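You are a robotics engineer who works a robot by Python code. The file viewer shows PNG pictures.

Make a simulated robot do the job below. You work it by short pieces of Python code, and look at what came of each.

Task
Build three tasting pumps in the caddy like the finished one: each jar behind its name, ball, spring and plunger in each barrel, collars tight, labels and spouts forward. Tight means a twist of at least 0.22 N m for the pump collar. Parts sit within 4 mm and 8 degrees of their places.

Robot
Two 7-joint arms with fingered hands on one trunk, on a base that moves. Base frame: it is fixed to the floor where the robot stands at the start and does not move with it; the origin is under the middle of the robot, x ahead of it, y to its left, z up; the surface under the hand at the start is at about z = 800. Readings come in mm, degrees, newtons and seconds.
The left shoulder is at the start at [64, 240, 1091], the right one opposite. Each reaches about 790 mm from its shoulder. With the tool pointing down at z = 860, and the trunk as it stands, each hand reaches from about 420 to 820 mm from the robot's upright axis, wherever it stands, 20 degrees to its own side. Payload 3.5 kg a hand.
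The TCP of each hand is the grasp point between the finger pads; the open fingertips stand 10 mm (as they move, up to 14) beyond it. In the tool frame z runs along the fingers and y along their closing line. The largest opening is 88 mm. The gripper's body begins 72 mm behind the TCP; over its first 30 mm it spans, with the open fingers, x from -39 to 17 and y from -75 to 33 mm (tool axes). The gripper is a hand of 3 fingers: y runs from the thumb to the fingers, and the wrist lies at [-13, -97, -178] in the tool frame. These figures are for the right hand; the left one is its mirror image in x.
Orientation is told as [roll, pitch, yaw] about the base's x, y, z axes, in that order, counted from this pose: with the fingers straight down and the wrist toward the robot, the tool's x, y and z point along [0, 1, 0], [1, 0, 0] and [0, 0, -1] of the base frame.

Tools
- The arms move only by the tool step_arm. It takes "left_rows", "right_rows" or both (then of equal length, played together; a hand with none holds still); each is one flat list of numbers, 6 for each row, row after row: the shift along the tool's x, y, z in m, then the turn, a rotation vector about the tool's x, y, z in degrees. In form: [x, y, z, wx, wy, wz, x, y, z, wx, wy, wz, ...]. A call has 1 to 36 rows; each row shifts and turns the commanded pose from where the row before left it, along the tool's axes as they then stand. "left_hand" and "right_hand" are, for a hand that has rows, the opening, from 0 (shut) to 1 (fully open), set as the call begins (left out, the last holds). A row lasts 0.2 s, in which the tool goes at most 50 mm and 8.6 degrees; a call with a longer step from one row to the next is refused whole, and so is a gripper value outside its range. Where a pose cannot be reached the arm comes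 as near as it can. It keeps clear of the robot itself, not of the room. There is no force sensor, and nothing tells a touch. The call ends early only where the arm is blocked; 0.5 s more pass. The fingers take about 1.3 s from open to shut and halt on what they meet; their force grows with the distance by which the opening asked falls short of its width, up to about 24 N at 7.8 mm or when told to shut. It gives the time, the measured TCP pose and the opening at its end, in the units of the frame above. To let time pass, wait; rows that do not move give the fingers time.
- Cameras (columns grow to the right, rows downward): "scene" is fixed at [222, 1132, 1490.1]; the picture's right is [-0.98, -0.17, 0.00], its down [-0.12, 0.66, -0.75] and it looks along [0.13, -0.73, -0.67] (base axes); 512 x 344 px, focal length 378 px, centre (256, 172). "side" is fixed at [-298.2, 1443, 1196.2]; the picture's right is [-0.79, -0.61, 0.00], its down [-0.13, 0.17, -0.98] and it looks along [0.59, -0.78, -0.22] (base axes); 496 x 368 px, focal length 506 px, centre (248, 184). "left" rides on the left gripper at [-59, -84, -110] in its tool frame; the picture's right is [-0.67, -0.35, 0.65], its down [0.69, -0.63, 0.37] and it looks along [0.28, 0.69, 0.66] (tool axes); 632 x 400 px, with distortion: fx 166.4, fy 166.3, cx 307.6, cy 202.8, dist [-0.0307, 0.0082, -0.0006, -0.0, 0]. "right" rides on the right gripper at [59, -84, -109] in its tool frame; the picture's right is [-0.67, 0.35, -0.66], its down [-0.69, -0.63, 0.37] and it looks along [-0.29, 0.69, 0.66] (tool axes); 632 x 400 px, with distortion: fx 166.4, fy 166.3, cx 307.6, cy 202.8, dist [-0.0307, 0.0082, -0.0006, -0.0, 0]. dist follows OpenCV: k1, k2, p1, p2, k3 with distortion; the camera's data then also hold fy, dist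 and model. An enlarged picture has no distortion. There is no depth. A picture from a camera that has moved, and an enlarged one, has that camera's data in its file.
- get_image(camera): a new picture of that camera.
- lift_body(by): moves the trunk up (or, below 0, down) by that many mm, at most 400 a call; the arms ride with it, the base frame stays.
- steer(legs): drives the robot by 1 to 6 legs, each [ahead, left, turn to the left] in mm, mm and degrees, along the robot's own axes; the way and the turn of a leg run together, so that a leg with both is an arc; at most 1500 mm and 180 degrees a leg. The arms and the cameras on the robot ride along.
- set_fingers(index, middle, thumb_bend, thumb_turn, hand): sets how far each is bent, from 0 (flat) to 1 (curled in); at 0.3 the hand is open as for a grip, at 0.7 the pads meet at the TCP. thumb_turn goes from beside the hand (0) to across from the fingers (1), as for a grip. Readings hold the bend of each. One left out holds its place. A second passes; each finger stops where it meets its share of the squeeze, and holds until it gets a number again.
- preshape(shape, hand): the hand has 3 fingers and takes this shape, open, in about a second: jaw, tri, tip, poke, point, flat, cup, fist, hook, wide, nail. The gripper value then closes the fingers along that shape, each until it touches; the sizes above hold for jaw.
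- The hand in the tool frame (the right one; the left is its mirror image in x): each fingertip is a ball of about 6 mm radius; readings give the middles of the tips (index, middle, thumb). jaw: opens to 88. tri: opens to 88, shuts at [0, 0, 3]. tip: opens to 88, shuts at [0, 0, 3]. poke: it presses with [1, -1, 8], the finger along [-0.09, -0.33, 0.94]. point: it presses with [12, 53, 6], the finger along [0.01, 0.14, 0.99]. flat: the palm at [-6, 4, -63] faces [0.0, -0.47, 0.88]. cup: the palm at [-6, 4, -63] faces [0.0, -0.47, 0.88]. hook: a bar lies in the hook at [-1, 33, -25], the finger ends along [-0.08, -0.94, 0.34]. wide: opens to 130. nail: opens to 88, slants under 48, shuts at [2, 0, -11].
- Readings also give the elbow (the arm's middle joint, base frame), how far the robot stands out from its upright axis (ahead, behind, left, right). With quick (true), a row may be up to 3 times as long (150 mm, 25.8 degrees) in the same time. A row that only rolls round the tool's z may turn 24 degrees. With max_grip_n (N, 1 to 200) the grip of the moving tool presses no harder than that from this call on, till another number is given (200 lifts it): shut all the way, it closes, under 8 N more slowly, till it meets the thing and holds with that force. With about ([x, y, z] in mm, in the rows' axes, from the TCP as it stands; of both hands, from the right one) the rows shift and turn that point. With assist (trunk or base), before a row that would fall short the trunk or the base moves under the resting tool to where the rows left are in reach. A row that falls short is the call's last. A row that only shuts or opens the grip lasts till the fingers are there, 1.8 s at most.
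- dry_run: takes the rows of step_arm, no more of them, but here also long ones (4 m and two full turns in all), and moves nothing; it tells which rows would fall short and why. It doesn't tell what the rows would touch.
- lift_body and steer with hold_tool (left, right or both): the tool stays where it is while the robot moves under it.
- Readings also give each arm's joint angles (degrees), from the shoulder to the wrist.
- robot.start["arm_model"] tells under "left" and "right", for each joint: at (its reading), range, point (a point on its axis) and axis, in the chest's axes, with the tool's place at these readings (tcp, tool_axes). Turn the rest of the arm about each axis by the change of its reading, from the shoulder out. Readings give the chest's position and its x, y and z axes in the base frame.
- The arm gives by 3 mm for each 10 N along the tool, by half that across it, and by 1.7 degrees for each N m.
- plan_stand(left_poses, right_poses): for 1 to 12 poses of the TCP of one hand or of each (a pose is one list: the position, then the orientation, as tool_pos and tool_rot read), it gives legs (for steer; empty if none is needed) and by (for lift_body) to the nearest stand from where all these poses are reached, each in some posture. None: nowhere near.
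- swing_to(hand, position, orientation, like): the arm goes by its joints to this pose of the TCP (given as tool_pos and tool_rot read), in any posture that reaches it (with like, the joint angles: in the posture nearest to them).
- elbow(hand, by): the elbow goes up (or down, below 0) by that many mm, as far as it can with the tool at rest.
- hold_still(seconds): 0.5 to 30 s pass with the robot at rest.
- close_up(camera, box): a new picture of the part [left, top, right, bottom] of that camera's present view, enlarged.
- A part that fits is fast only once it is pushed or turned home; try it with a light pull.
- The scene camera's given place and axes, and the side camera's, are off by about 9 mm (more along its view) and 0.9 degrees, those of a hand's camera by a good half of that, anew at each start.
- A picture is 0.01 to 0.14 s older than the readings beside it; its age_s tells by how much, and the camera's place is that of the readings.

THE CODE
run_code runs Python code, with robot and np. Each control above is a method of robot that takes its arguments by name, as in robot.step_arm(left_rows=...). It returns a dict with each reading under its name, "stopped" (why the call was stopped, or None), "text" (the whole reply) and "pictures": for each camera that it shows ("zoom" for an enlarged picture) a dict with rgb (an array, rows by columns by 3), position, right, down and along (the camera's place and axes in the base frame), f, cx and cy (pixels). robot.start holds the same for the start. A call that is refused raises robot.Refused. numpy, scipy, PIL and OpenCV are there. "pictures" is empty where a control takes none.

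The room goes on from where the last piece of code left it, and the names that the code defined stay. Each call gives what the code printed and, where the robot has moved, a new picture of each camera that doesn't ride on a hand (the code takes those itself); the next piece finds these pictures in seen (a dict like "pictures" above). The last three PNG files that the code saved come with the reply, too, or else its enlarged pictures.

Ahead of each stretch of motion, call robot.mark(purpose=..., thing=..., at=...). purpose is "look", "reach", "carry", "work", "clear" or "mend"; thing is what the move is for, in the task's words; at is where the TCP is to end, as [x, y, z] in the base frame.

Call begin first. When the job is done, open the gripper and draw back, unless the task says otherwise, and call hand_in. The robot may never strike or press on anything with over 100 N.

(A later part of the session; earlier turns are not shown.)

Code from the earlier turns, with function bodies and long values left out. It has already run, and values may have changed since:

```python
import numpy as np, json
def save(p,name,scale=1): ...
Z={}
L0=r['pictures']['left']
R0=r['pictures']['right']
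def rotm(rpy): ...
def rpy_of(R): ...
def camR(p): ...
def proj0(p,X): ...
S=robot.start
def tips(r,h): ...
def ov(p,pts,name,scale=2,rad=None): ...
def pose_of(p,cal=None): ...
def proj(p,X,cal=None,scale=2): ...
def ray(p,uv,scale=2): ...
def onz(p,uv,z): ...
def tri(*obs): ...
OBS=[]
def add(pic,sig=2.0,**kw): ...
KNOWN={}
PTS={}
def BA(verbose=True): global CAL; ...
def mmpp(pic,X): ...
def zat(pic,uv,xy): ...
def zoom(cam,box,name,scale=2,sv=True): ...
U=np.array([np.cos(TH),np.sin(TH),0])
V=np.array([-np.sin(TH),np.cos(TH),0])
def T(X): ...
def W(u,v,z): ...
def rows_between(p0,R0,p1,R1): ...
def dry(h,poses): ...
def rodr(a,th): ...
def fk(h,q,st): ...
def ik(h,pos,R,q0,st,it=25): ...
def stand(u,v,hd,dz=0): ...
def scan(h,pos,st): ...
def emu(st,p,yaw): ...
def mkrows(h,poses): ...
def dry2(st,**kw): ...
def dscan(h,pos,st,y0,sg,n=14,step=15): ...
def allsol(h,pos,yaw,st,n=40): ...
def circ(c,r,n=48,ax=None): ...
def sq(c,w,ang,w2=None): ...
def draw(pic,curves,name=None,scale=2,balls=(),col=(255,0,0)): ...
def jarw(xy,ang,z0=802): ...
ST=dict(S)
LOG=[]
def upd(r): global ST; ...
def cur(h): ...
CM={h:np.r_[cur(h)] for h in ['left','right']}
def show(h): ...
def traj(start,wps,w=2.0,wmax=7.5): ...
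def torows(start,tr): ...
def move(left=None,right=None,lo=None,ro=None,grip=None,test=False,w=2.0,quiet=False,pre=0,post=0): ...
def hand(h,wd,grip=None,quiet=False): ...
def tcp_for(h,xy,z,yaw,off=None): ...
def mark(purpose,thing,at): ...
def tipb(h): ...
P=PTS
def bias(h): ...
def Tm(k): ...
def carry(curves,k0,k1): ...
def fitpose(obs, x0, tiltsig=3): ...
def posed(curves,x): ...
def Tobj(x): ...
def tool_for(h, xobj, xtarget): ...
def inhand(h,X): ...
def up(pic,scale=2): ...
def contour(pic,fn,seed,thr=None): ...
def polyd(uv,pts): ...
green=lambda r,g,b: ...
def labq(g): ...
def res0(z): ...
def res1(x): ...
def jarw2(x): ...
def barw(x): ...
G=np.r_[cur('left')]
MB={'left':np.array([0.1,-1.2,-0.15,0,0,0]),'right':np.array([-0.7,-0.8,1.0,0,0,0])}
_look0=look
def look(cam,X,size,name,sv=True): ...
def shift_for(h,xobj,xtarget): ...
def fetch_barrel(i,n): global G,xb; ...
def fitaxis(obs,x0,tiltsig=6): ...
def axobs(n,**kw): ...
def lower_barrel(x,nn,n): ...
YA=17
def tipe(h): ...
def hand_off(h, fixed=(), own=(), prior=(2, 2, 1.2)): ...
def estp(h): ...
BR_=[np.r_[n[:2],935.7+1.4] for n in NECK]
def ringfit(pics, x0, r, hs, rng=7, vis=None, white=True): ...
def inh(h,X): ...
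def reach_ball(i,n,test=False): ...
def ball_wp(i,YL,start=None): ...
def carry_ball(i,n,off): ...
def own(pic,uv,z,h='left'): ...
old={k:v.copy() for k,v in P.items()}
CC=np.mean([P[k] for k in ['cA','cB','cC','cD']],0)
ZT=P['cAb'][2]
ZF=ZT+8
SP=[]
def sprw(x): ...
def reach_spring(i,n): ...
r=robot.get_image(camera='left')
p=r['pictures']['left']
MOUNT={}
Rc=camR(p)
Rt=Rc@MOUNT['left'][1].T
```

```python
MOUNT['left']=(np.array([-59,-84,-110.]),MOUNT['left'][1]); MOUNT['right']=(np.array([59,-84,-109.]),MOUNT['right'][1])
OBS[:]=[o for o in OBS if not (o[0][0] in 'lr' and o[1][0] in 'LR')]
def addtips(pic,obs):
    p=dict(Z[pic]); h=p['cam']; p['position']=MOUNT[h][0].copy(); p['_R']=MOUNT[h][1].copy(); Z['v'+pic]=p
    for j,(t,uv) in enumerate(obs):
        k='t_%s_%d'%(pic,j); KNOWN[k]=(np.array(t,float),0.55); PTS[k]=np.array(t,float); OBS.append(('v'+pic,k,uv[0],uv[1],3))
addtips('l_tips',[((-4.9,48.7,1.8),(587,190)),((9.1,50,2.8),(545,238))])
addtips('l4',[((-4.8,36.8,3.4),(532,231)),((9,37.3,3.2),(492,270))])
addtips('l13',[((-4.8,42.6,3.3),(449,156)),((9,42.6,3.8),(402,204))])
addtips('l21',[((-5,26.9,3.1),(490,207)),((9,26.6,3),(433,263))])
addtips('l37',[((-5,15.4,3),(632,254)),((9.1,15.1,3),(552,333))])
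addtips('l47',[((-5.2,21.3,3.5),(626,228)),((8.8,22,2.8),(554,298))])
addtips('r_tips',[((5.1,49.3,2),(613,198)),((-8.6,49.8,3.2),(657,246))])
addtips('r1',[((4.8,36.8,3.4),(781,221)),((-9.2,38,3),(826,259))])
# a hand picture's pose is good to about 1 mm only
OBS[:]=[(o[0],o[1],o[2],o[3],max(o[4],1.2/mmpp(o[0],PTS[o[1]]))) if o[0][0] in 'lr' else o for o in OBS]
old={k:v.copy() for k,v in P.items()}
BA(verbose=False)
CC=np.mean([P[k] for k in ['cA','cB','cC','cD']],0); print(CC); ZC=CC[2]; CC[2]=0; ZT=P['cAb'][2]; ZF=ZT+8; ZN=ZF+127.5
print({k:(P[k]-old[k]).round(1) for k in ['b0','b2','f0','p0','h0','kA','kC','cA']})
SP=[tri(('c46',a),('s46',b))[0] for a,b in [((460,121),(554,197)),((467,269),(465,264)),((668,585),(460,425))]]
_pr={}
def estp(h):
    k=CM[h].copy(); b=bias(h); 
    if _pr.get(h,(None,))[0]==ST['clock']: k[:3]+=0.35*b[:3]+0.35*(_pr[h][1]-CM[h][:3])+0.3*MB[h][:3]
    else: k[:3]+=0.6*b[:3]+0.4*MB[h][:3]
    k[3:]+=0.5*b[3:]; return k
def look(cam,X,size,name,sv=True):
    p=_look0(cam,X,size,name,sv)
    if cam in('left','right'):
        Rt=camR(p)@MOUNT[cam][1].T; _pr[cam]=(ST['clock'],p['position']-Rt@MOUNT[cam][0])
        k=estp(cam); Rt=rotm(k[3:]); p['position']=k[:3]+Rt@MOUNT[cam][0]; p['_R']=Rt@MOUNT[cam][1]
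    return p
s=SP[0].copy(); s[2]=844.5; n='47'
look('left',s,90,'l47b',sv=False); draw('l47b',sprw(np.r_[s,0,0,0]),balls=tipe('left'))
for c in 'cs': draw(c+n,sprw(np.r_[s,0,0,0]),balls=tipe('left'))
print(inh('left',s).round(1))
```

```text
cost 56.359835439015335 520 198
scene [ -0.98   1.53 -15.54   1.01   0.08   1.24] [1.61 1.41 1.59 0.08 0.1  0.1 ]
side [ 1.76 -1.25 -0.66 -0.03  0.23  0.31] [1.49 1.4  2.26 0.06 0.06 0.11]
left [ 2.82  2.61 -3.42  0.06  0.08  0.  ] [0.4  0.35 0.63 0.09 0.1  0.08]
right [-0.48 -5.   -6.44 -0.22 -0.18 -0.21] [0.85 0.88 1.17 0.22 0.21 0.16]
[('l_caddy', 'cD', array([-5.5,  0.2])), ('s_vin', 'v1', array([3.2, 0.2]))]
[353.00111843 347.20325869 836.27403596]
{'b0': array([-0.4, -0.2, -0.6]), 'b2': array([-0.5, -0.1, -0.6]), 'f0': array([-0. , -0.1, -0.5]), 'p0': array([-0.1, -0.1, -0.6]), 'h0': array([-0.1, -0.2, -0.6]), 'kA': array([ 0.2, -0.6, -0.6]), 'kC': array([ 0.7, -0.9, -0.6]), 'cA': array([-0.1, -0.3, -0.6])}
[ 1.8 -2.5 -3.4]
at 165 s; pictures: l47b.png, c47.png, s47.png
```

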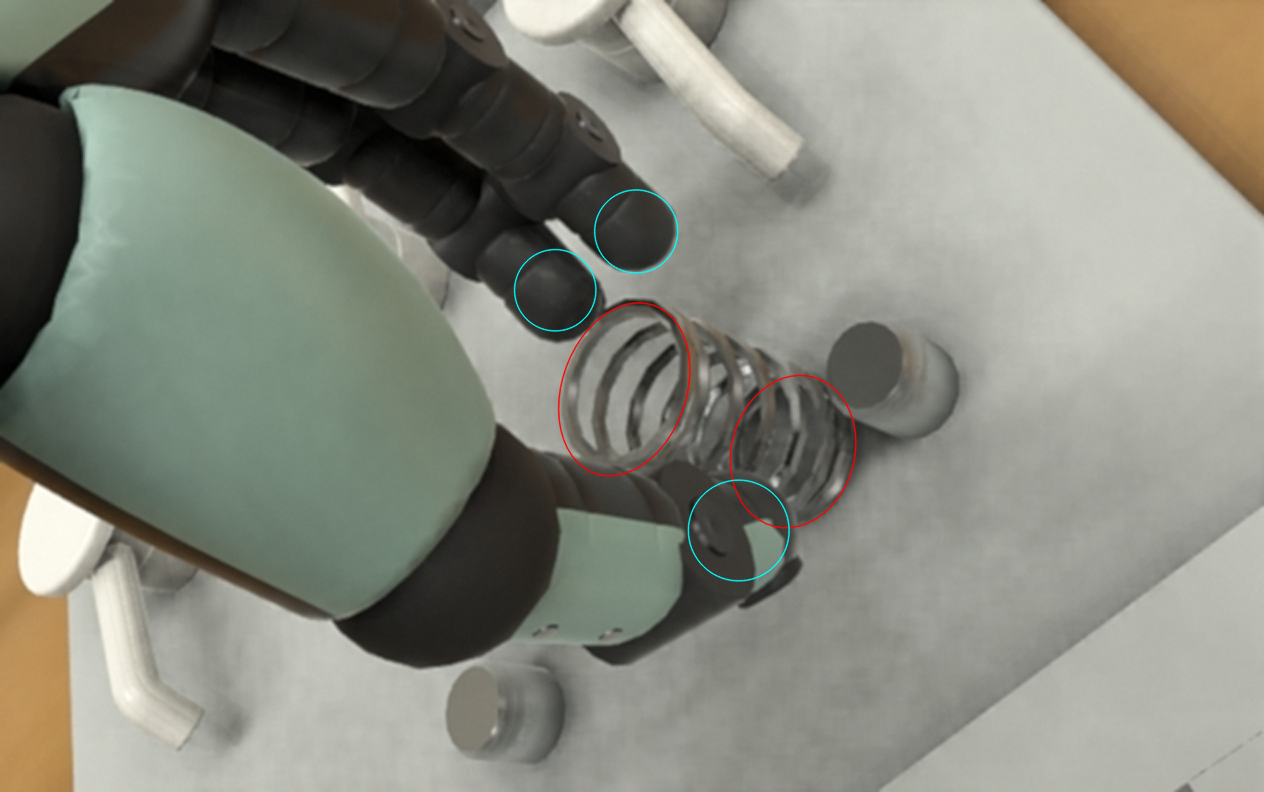

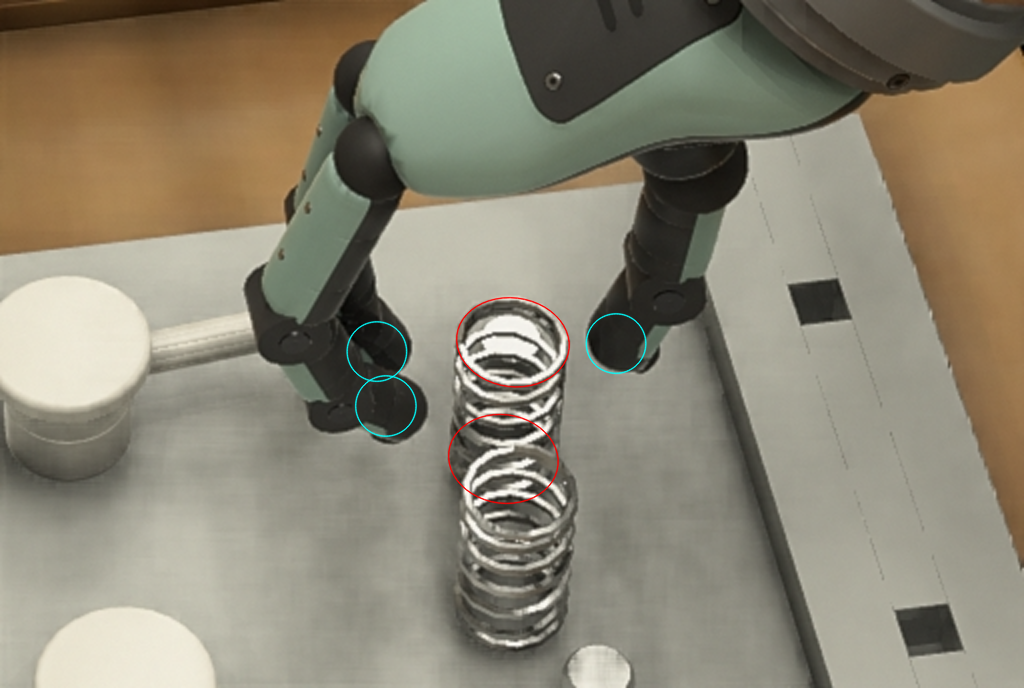

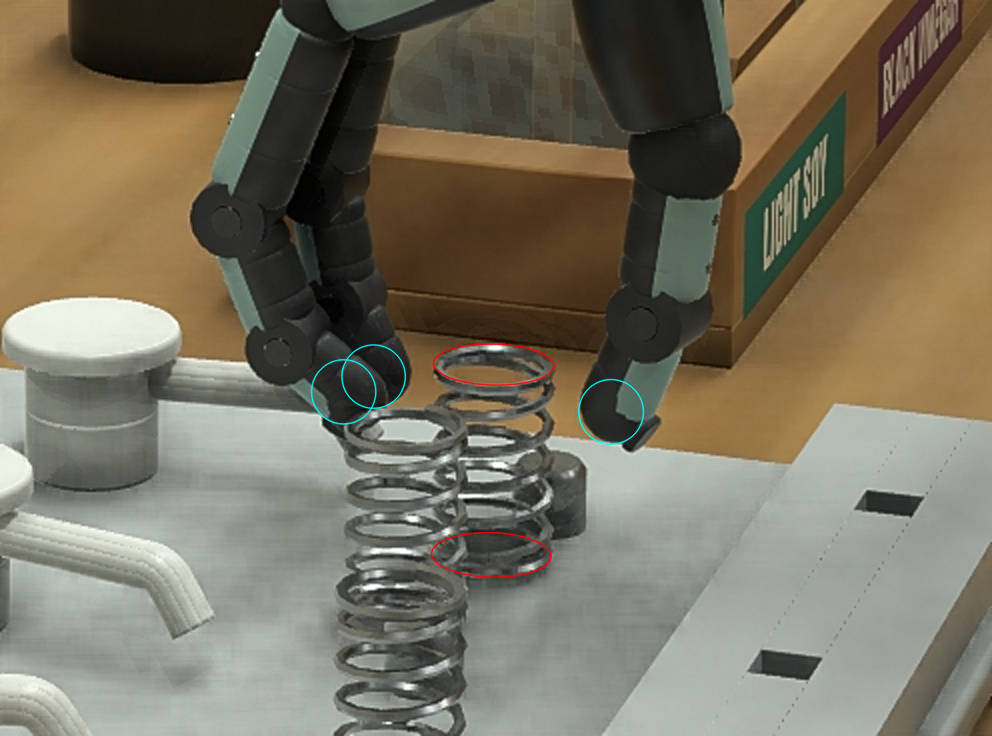

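```python
def refit_barrels(n):
    look('scene',W(0,0,945),190,'cb'+n,sv=False); look('side',W(0,0,940),100,'sb'+n,sv=False)
    for i in range(3):
        x,m,e=ringfit(['cb'+n,'sb'+n],BR_[i],20.8,[-1.4,1.4],rng=11); print('barrel',i,T(x),m,e); BR_[i]=x
refit_barrels('47')
def grip_spring(i,corr):
    global G
    R=rotm([0,0,YA])
    move(left=[(CM['left'][:3]+corr[0]*R[:,0]+corr[1]*R[:,1],YA,3)],w=1,lo=0,grip=4,post=5)
    G=estp('left')
    s=SP[i].copy(); s[2]=844.3
    look('side',s-[0,0,10],80,'sg',sv=False); draw('sg',sprw(np.r_[s,0,0,0]))
    look('scene',s-[0,0,10],80,'cg',sv=False); draw('cg',sprw(np.r_[s,0,0,0]))
grip_spring(0,[0,-1.8])
```

```text
barrel 0 [  -1.2 -113.6  938. ] 87 0.78
barrel 1 [ -1.    0.9 938.1] 110 0.51
barrel 2 [  0.6 114.  938.2] 116 0.87
left t 167.8 stop None pos [230.9 616.  841.3] T [-38.9 292.6 841.3] rot [-0.2  0.2 17. ] err [ 1.8 -0.8 -1.  -0.2  0.2  0. ] w 8.1 tips [[-5.3, 9.4, 4.7], [9.0, 12.0, 4.5], [0.2, -15.8, 2.6]] q [ 12.  76.  -6. 127.  74. -75.  59.] elb [-150.  654. 1011.]
at 168 s; pictures: scene, side, sg.png, cg.png
```

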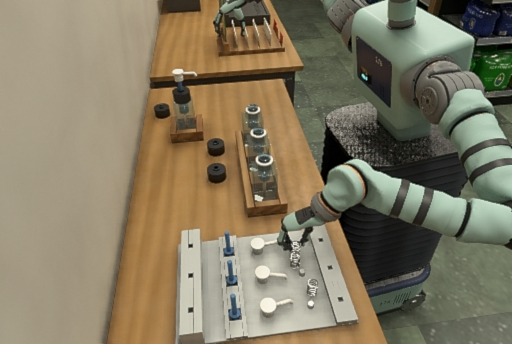

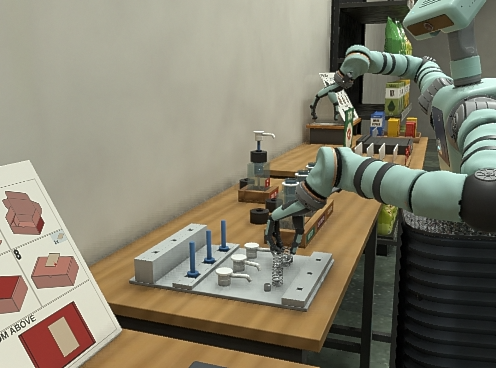

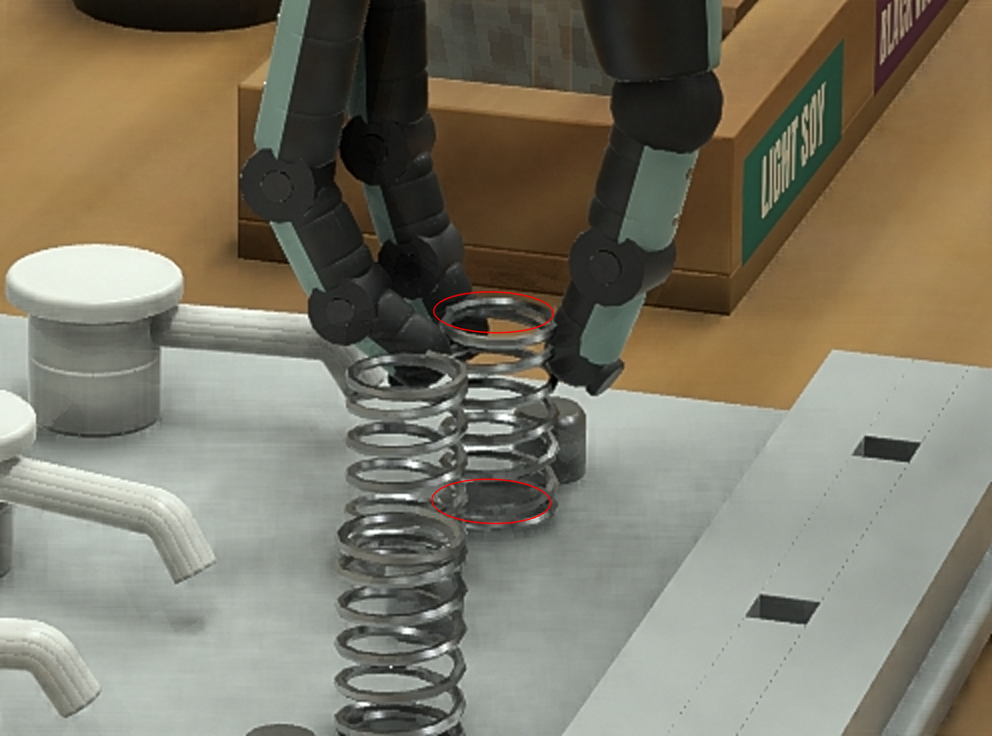

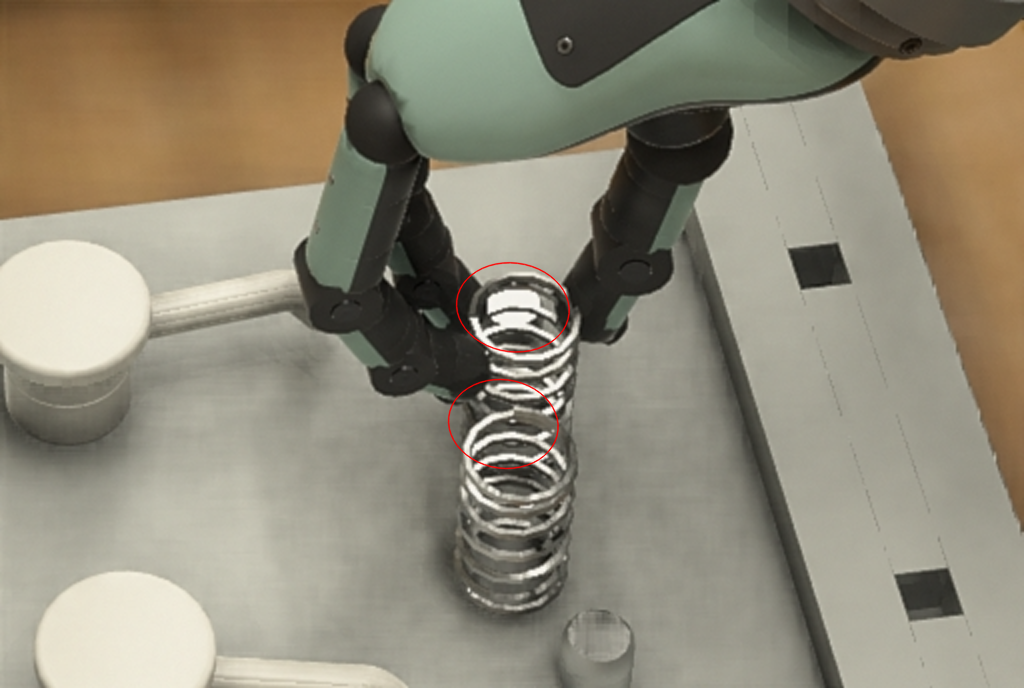

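```python
import inspect
print(ST.keys())
print(ST['left_opening'] if 'left_opening' in ST else None, ST['left_fingertips'])
s=SP[0].copy()
look('side',s-[0,0,5],80,'s0'); look('scene',s-[0,0,5],80,'c0'); look('left',s-[0,0,5],90,'l0')
```

```text
dict_keys(['stopped', 'text', 'clock', 'left_tool_pos', 'left_tool_rot', 'left_width', 'left_shape', 'left_bend', 'left_fingertips', 'left_joint angles', 'left_elbow', 'right_tool_pos', 'right_tool_rot', 'right_width', 'right_shape', 'right_bend', 'right_fingertips', 'right_joint angles', 'right_elbow', 'trunk travel left (down, up)', 'robot x, y, heading', 'stands out', 'chest position', 'chest axes', 'pictures', 'arm_model', "right joints allow a turn about the tool's z of", "left joints allow a turn about the tool's z of", 'stopped in row 8 (left hand)'])
None [[-5.3, 9.4, 4.7], [9.0, 12.0, 4.5], [0.2, -15.8, 2.6]]
at 168 s; pictures: s0.png, c0.png, l0.png
```

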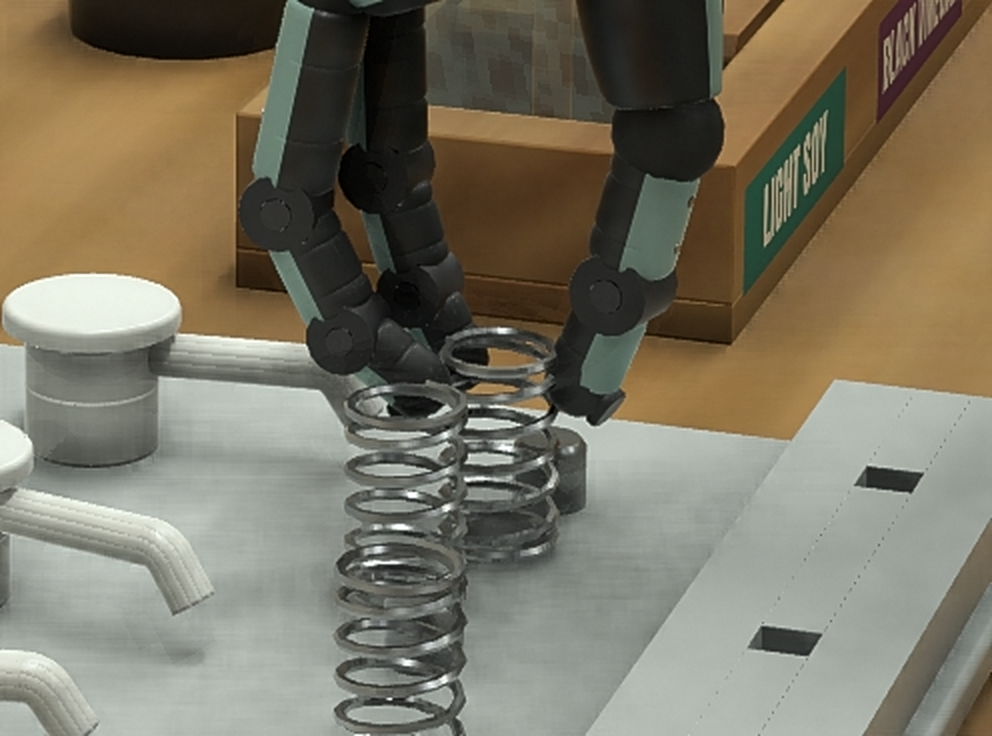

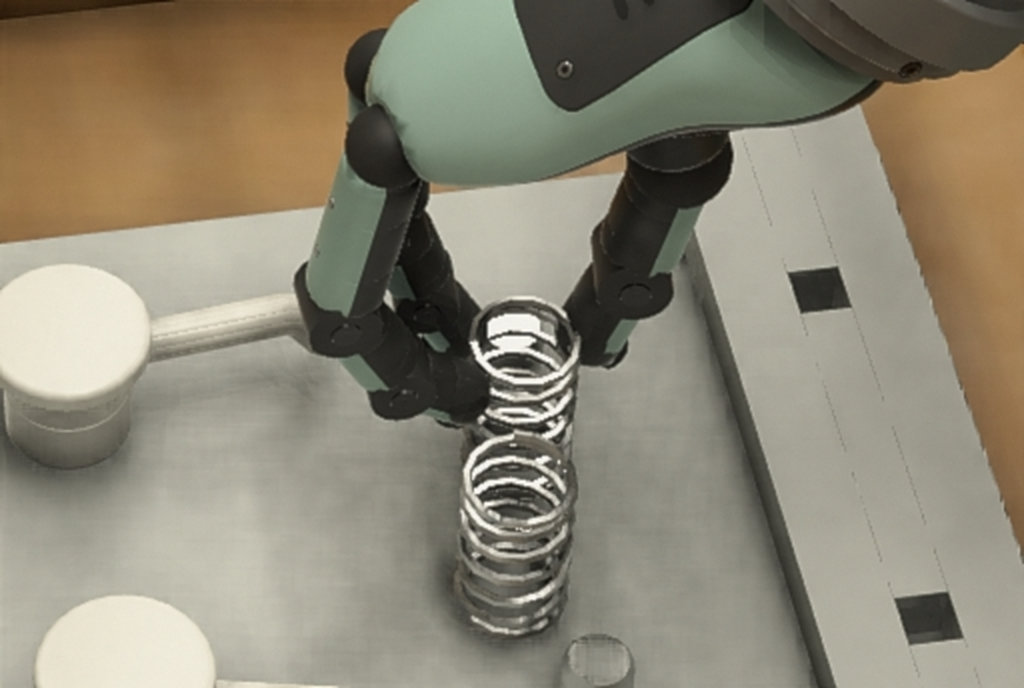

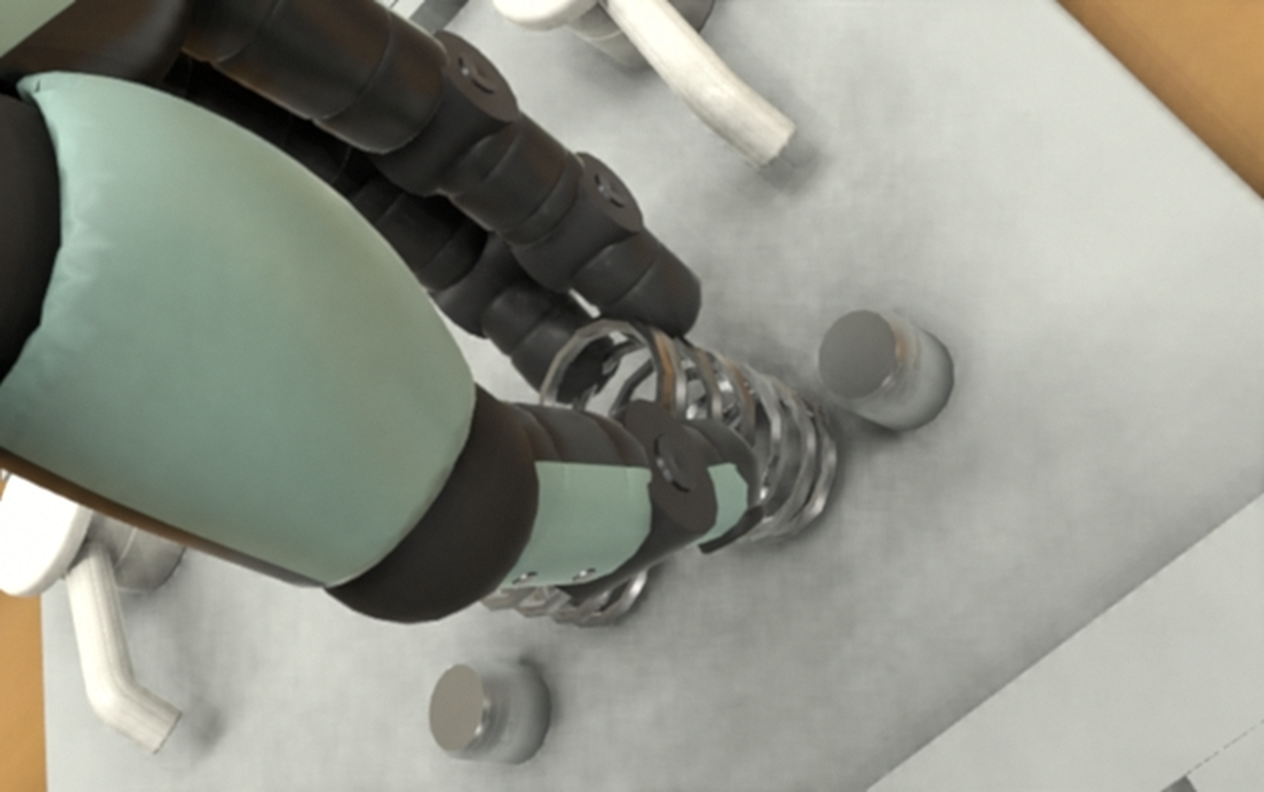

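```python
def carry_spring(i,n,off):
    p=CM['left'][:3].copy()
    b=BR_[i].copy()
    g=tcp_for('left',b,985.5,YA,[off[0],off[1],0])-MB['left'][:3]
    mark('carry','spring',g-[0,0,24])
    wp=[(p+[0,0,14],YA,7),(p+[0,0,50],YA,18),(W(T(p)[0]+15,T(p)[1]-40,960),YA,32),(W(0,180,1003),YA,36)]
    if i<2: wp+=[(g+[0,0,17]+30*V,YA,40)]
    wp+=[(g+[0,0,10],YA,18),(g,YA,7)]
    move(left=wp,post=1)
    view_spring(i,n,off)
def view_spring(i,n,off):
    k=estp('left'); s=k[:3]+rotm(k[3:])@np.array([off[0],off[1],-3.0])
    X=s-[0,0,25]
    look('scene',X,90,'c'+n,sv=False); look('side',X,90,'s'+n,sv=False); look('left',X,100,'l'+n,sv=False)
    for c in 'csl': draw(c+n,sprw(np.r_[s,0,0,0])+barw(np.r_[BR_[i],0,0,0])[:3])
    print(T(s))
carry_spring(0,'q0',[3.3,-1.7])
```

```text
left t 173.3 stop None pos [388.1 234.4 986.4] T [   0.9 -118.1  986.4] rot [-0.2  0.1 17. ] err [ 1.4 -1.8  0.6 -0.2  0.1  0. ] w 0.1 tips [[-4.5, 1.8, 3.2], [8.4, 3.3, 2.5], [-0.2, -4.6, 2.1]] q [ 104.   27.  -65.  112.  104. -126.  138.] elb [ 223.  497. 1128.]
[  -1.  -114.3  989. ]
at 173 s; pictures: scene, side, cq0.png, sq0.png, lq0.png
```

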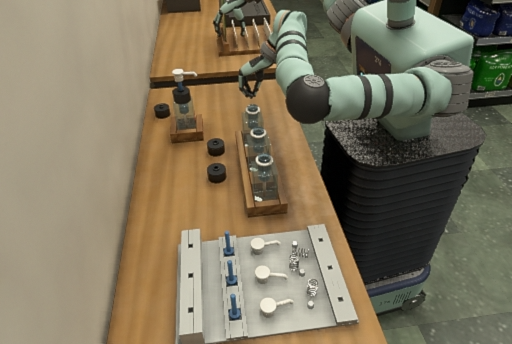

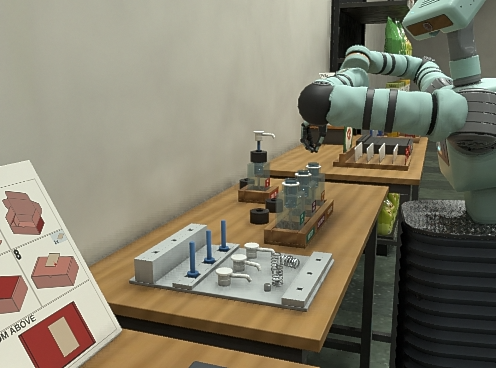

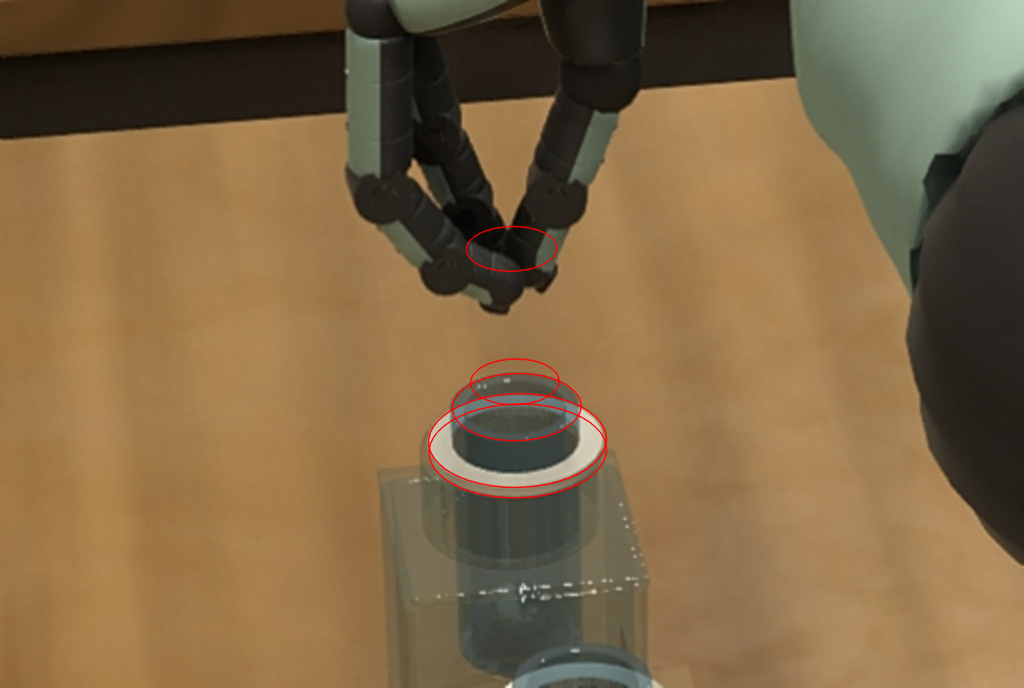

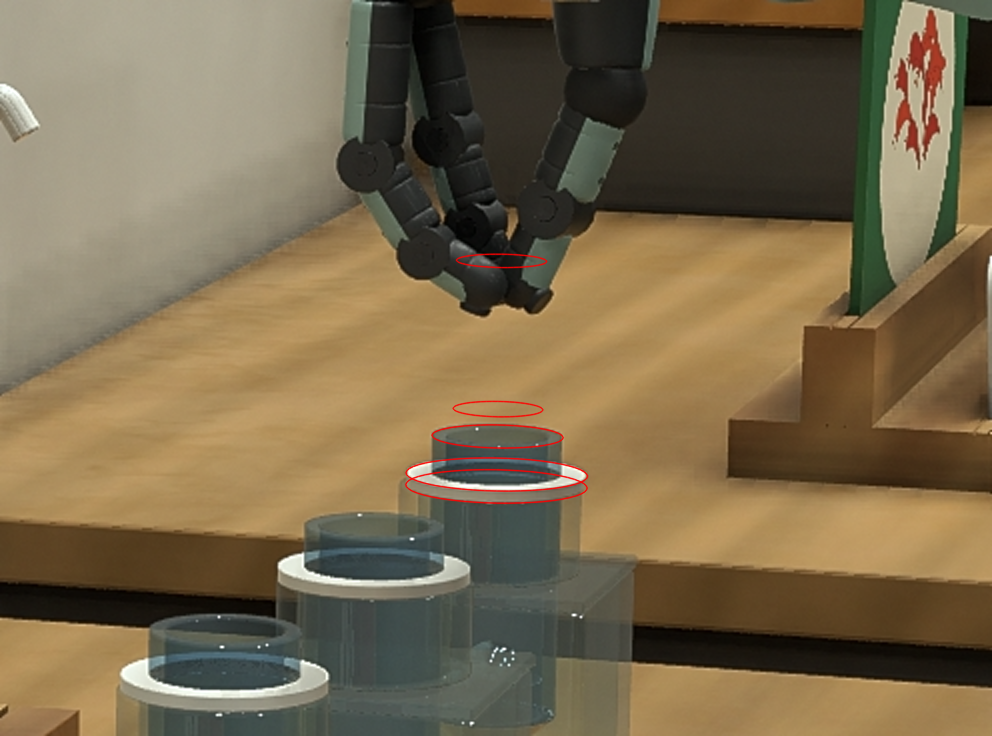

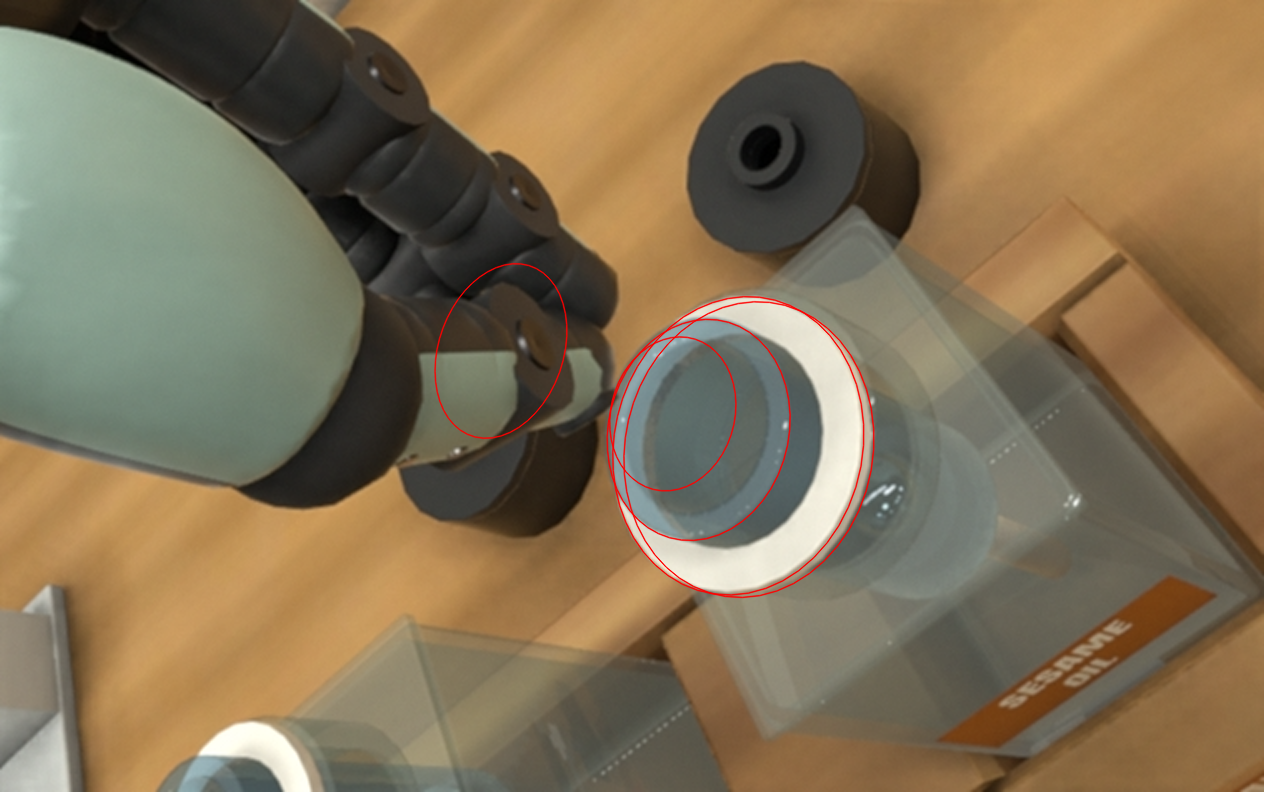

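```python
X=W(-45,330,825)
look('scene',X,190,'c1'); look('side',X,130,'s1')
```

```text
at 173 s; pictures: c1.png, s1.png
```

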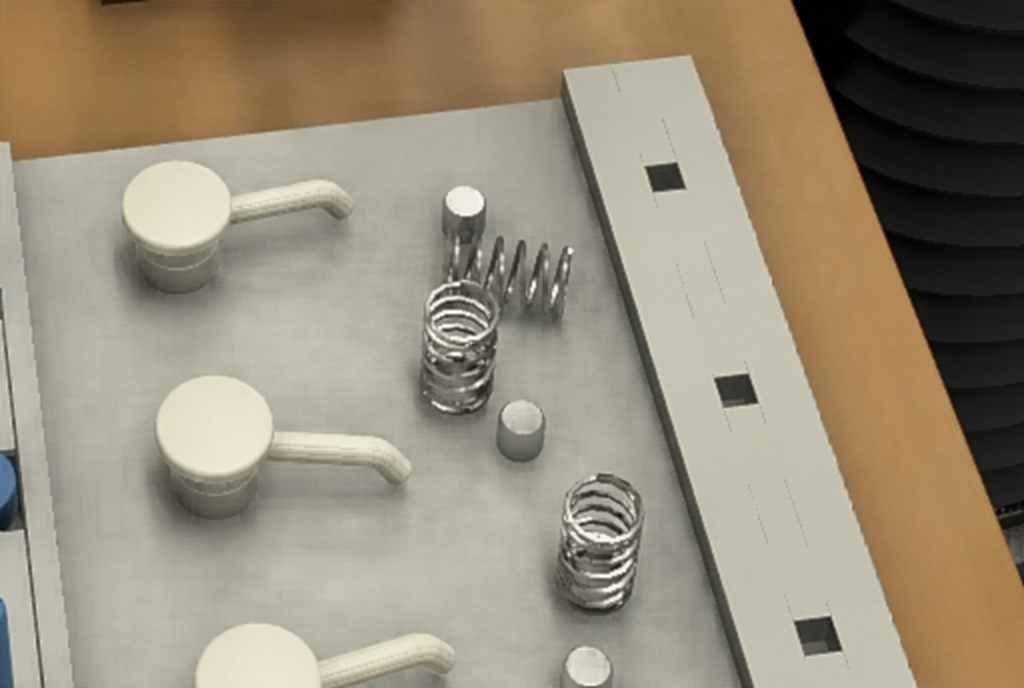

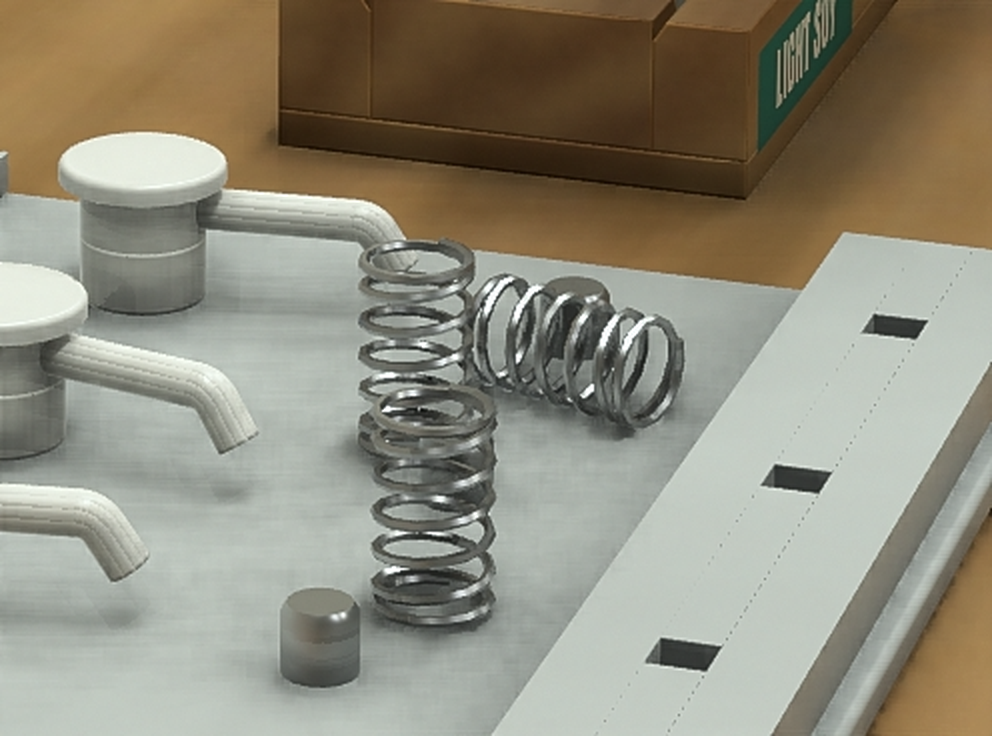

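```python
for l in LOG[-42:]:
    print(l['clock'],T(np.array(l['left_tool_pos'])),l['left_tool_rot'],l['left_width'],l['left_fingertips'],l['left_bend'])
X=W(-48,305,822)
look('scene',X,80,'c2'); look('side',X,80,'s2')
```

```text
67.8 [   2.  -115.6  949.5] [-0.2, 0.0, 17.0] 45.6 [[-5.0, 28.8, 2.6], [10.6, 28.8, 4.0], [0.0, -30.0, 3.7]] [0.49, 0.48, 0.49, 1.0]
72.2 [187.7 352.2 939.3] [-0.3, 0.1, 21.9] 45.6 [[-5.0, 28.8, 2.6], [10.6, 28.8, 4.0], [0.0, -30.0, 3.7]] [0.49, 0.49, 0.49, 1.0]
74.6 [188.5 349.1 940.4] [-0.2, -0.1, 21.9] 22.1 [[-4.4, 15.4, 3.6], [9.9, 16.1, 3.8], [-0.3, -20.7, 3.5]] [0.6, 0.6, 0.58, 1.0]
79.9 [   0.1    0.3 1075.5] [-0.1, 0.0, 16.8] 19.6 [[-5.3, 16.8, 4.1], [9.6, 12.0, 3.3], [-0.3, -18.3, 1.7]] [0.6, 0.63, 0.59, 1.0]
82.7 [  1.    3.3 947.9] [-1.2, -1.8, 16.8] 20.1 [[-3.3, 16.3, 2.8], [10.3, 11.4, 3.0], [-1.0, -19.4, 1.5]] [0.61, 0.65, 0.58, 1.0]
84.2 [ -0.2   3.8 947.5] [-1.2, -1.8, 16.8] 47.1 [[-5.5, 29.2, 3.3], [9.1, 29.5, 2.9], [0.2, -29.3, 3.4]] [0.49, 0.49, 0.49, 1.0]
89.1 [187.6 423.8 938.2] [0.0, 0.0, 21.8] 46.6 [[-5.5, 29.2, 3.3], [9.1, 29.5, 2.9], [0.2, -29.3, 3.4]] [0.49, 0.49, 0.49, 1.0]
90.8 [187.8 423.8 938.7] [0.0, -0.1, 21.7] 22.8 [[-4.9, 16.3, 3.0], [8.9, 18.9, 3.9], [0.5, -18.4, 3.2]] [0.61, 0.58, 0.59, 1.0]
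95.7 [   1.7  114.7 1074.7] [-0.2, 0.0, 17.1] 21.0 [[-5.4, 15.5, 3.8], [9.2, 15.5, 2.6], [0.5, -18.4, 3.2]] [0.61, 0.61, 0.59, 1.0]
98.2 [  2.1 113.8 949. ] [-0.2, -0.8, 17.2] 20.9 [[-5.4, 15.5, 3.8], [9.2, 15.5, 2.6], [0.5, -18.4, 3.2]] [0.61, 0.61, 0.59, 1.0]
99.7 [  2.3 114.9 947. ] [-0.2, -0.7, 17.2] 42.8 [[-5.2, 26.9, 3.1], [8.6, 26.6, 2.7], [-0.1, -28.3, 2.9]] [0.5, 0.5, 0.51, 1.0]
103.0 [-105.3  277.5  854.9] [0.0, -0.1, 17.0] 42.6 [[-5.2, 26.9, 3.1], [8.6, 26.6, 2.7], [-0.1, -28.3, 2.9]] [0.5, 0.51, 0.51, 1.0]
104.5 [-104.4  274.2  830.5] [-0.1, -0.2, 17.0] 23.4 [[-5.4, 18.8, 3.6], [9.0, 18.2, 3.3], [-0.2, -19.1, 2.9]] [0.59, 0.6, 0.59, 1.0]
105.6 [-104.1  273.9  830.8] [-0.1, -0.2, 17.0] 5.4 [[-4.8, 8.1, 3.7], [7.9, 9.2, 2.4], [0.5, -10.8, 2.1]] [0.67, 0.67, 0.66, 1.0]
110.2 [   3.  -114.8  960.4] [-0.1, 0.1, 16.9] 0.2 [[-5.2, 2.6, 3.0], [9.0, 1.3, 3.3], [0.1, -5.3, 2.2]] [0.7, 0.71, 0.7, 1.0]
114.8 [-105.2  273.7  829.6] [0.0, -0.1, 17.1] 22.7 [[-5.3, 18.1, 3.1], [10.4, 16.5, 3.7], [-0.1, -18.6, 2.8]] [0.6, 0.6, 0.6, 1.0]
115.7 [-102.7  272.9  831.6] [-0.1, -0.2, 17.1] 12.4 [[-4.9, 11.2, 3.3], [10.0, 7.8, 3.1], [-0.2, -15.7, 1.9]] [0.65, 0.69, 0.61, 1.0]
117.5 [-103.8  274.8  831.5] [-0.1, 0.0, 17.1] 5.8 [[-4.8, 5.8, 3.9], [9.3, 2.4, 3.4], [0.2, -15.2, 1.4]] [0.69, 0.71, 0.62, 1.0]
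118.5 [-103.1  273.5  837. ] [-0.2, 0.1, 17.0] 5.8 [[-4.8, 5.8, 3.9], [9.3, 2.4, 3.4], [0.2, -15.2, 1.4]] [0.69, 0.71, 0.62, 1.0]
123.2 [   5.7 -115.3  959.5] [-0.1, 0.1, 17.0] 6.9 [[-6.0, 6.9, 2.9], [8.4, 2.6, 2.1], [-0.3, -13.9, 2.2]] [0.69, 0.71, 0.62, 1.0]
125.0 [   6.4 -113.5  959.5] [-0.1, 0.1, 17.0] 17.6 [[-5.0, 14.0, 4.4], [9.1, 15.0, 2.4], [-0.5, -15.8, 3.3]] [0.61, 0.61, 0.62, 1.0]
130.0 [-105.7  347.6  830. ] [-0.2, -0.2, 69.7] 17.8 [[-5.0, 14.0, 4.4], [8.9, 15.5, 3.2], [-0.5, -15.8, 3.3]] [0.61, 0.61, 0.62, 1.0]
130.9 [-107.1  344.7  830.6] [-0.2, -0.2, 69.6] 18.2 [[-4.8, 16.4, 4.0], [9.0, 15.6, 3.1], [-0.6, -17.3, 2.0]] [0.61, 0.61, 0.61, 1.0]
132.4 [-107.4  344.3  830.7] [-0.2, -0.2, 69.7] 5.2 [[-4.8, 13.0, 3.5], [9.6, 5.0, 2.6], [1.2, -8.4, 2.3]] [0.63, 0.7, 0.68, 1.0]
133.5 [-107.9  343.7  831.7] [-0.2, -0.1, 69.6] 5.2 [[-4.8, 13.0, 3.5], [9.6, 5.0, 2.6], [1.2, -8.4, 2.3]] [0.63, 0.7, 0.68, 1.0]
138.5 [ -2.5   3.3 961.7] [-0.3, 0.3, 17.0] 4.3 [[-4.8, 13.0, 3.5], [9.6, 5.0, 2.6], [-0.9, -9.2, 2.3]] [0.62, 0.71, 0.68, 1.0]
139.9 [ -2.5   3.3 961.7] [-0.3, 0.3, 17.0] 18.2 [[-4.7, 16.1, 3.3], [9.4, 15.1, 2.9], [0.9, -16.5, 3.9]] [0.61, 0.62, 0.62, 1.0]
145.4 [-103.5  423.   831.6] [-0.2, 0.2, 69.7] 18.1 [[-5.1, 15.4, 2.3], [9.4, 15.1, 2.9], [0.9, -16.5, 3.9]] [0.61, 0.61, 0.62, 1.0]
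146.5 [-104.7  419.7  831.6] [-0.2, 0.1, 69.7] 19.1 [[-5.1, 15.4, 2.3], [9.1, 15.9, 3.7], [0.2, -15.9, 1.5]] [0.61, 0.61, 0.61, 1.0]
147.2 [-104.   420.3  831.5] [-0.2, 0.0, 69.7] 7.8 [[-4.8, 9.2, 3.9], [8.7, 14.0, 3.9], [0.3, -11.2, 3.2]] [0.65, 0.62, 0.66, 1.0]
148.7 [-104.5  419.7  833.2] [-0.2, 0.1, 69.7] 4.7 [[-4.2, 5.1, 2.8], [8.1, 12.0, 4.2], [0.2, -9.5, 3.1]] [0.7, 0.64, 0.68, 1.0]
149.8 [-99.2 421.5 830. ] [-0.2, 0.1, 69.7] 4.9 [[-4.2, 5.1, 2.8], [9.8, 12.1, 4.1], [0.2, -9.5, 3.1]] [0.7, 0.65, 0.68, 1.0]
151.3 [-99.3 421.6 830. ] [-0.2, 0.1, 69.7] 18.3 [[-4.5, 15.5, 4.9], [10.3, 16.9, 3.7], [0.4, -15.6, 2.8]] [0.62, 0.6, 0.62, 1.0]
152.8 [-106.7  416.7  829.7] [-0.2, 0.1, 69.7] 17.9 [[-4.3, 16.3, 3.9], [9.0, 15.0, 2.7], [0.4, -15.6, 2.8]] [0.61, 0.62, 0.62, 1.0]
153.7 [-108.   418.6  830.2] [-0.2, 0.1, 69.6] 17.1 [[-4.6, 15.1, 3.6], [9.0, 15.0, 2.7], [0.4, -15.6, 2.8]] [0.62, 0.62, 0.62, 1.0]
155.0 [-108.   418.5  830.1] [-0.1, 0.1, 69.7] 6.9 [[-4.8, 7.2, 4.5], [9.3, 10.4, 2.9], [0.6, -10.2, 2.3]] [0.68, 0.66, 0.66, 1.0]
156.0 [-107.4  417.   834.5] [-0.2, 0.1, 69.6] 6.1 [[-4.8, 7.2, 4.5], [9.3, 10.4, 2.9], [0.0, -11.1, 3.4]] [0.69, 0.66, 0.67, 1.0]
160.5 [  1.3 112.6 961. ] [-0.2, 0.1, 17.0] 5.5 [[-4.7, 6.2, 3.7], [10.1, 10.6, 2.6], [0.3, -10.1, 1.1]] [0.69, 0.66, 0.67, 1.0]
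162.0 [  1.7 112.4 960.5] [-0.2, 0.2, 17.0] 27.2 [[-5.2, 21.1, 3.9], [9.9, 20.8, 2.6], [1.1, -20.8, 3.3]] [0.56, 0.57, 0.57, 1.0]
165.5 [-37.2 291.3 840.7] [-0.2, 0.2, 17.0] 30.2 [[-5.6, 21.1, 4.1], [8.3, 22.2, 2.2], [-0.3, -22.7, 3.4]] [0.55, 0.56, 0.56, 1.0]
167.8 [-38.9 292.6 841.3] [-0.2, 0.2, 17.0] 8.1 [[-5.3, 9.4, 4.7], [9.0, 12.0, 4.5], [0.2, -15.8, 2.6]] [0.66, 0.64, 0.66, 1.0]
173.3 [   0.9 -118.1  986.4] [-0.2, 0.1, 17.0] 0.1 [[-4.5, 1.8, 3.2], [8.4, 3.3, 2.5], [-0.2, -4.6, 2.1]] [0.7, 0.71, 0.7, 1.0]
at 173 s; pictures: c2.png, s2.png
```

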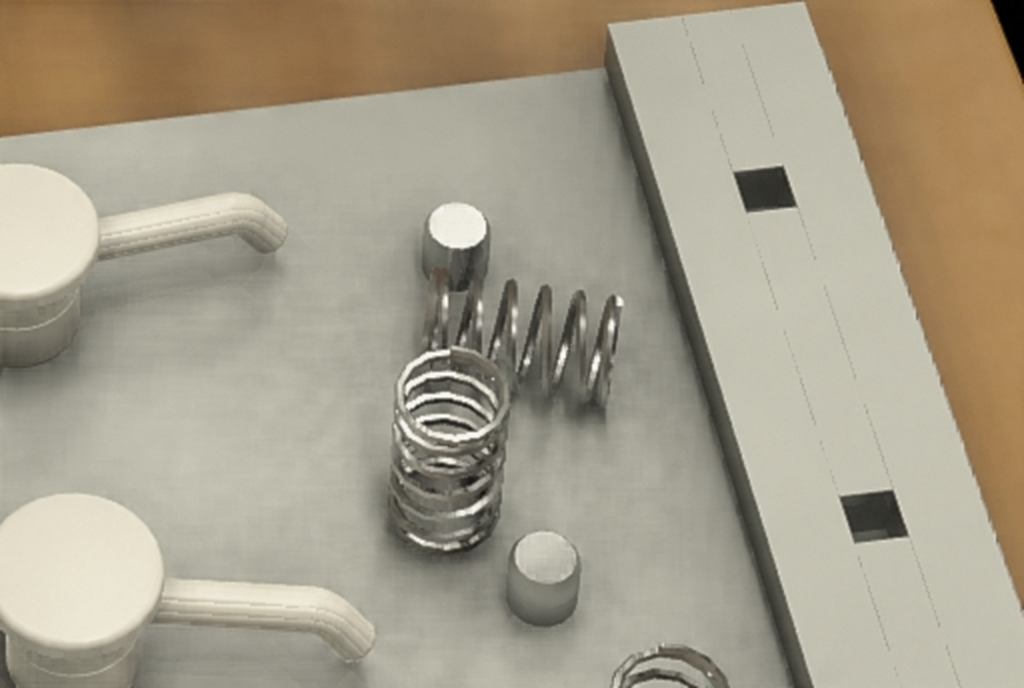

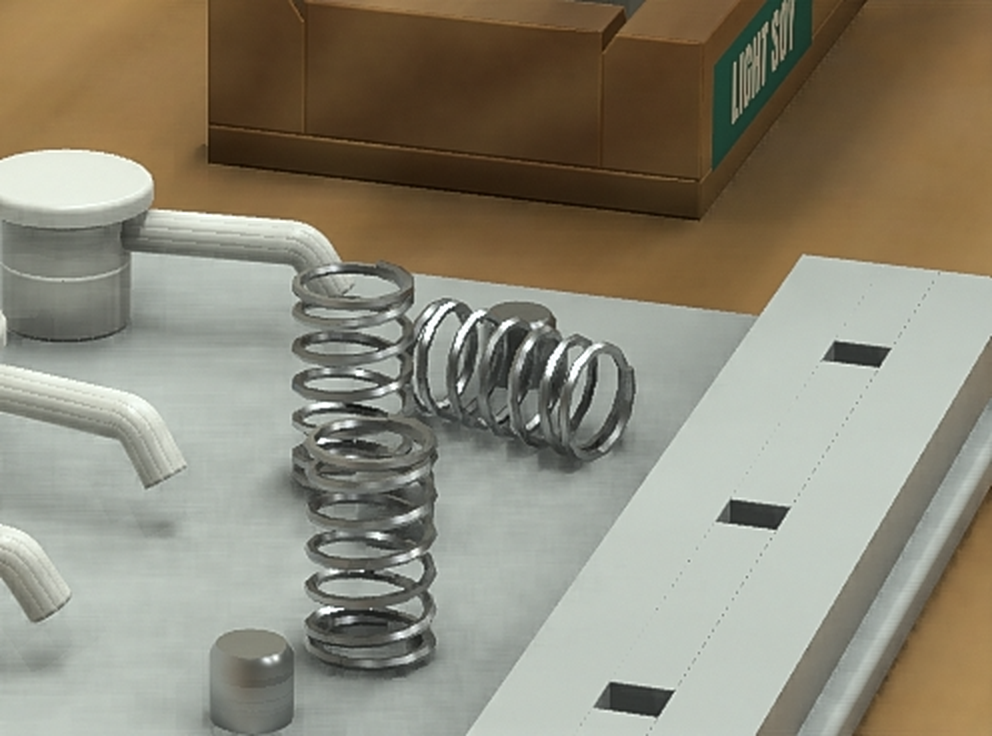

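```python
l=LOG[-2]; print(l['text'])
balls=[(G[:3]+rotm(G[3:])@np.array(t),5.5) for t in l['left_fingertips']]
s=G[:3]+rotm(G[3:])@np.array([3.8,-1.7,0]); s[2]=844.3
for n in ['s0','c0','l0']: draw(n,sprw(np.r_[s,0,0,0]),name=n+'o',balls=balls)
```

```text
clock: 167.8
left_tool_pos: [230.9, 616.0, 841.3]
left_tool_rot: [-0.2, 0.2, 17.0]
left_width: 8.1
left_shape: jaw
left_bend: [0.66, 0.64, 0.66, 1.0]
left_fingertips: [[-5.3, 9.4, 4.7], [9.0, 12.0, 4.5], [0.2, -15.8, 2.6]]
left_joint angles: [12.0, 76.3, -5.5, 127.2, 74.4, -74.6, 58.9]
left_elbow: [-150.2, 654.1, 1011.1]
right_tool_pos: [498.3, -26.6, 1047.9]
right_tool_rot: [0.2, -0.1, 5.1]
right_width: 62.8
right_shape: jaw
right_bend: [0.42, 0.42, 0.41, 0.99]
right_fingertips: [[5.5, 35.5, 4.2], [-8.7, 35.3, 4.3], [0.2, -37.7, 2.8]]
right_joint angles: [137.8, 112.9, -107.1, 133.1, -128.8, 93.8, -141.4]
right_elbow: [280.6, -307.4, 1194.8]
left joints allow a turn about the tool's z of: [280.0, -70.0]
trunk travel left (down, up): [-173.0, 281.0]
robot x, y, heading: [-38.8, 121.0, 24.6]
stands out: [498.0, 256.0, 603.0, 595.0]
chest position: [-9.7, 135.8, 1092.6]
chest axes: [[0.8908, 0.4034, -0.2092], [-0.4125, 0.911, 0.0], [0.1906, 0.0863, 0.9779]]
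at 173 s; pictures: s0o.png, c0o.png, l0o.png
```

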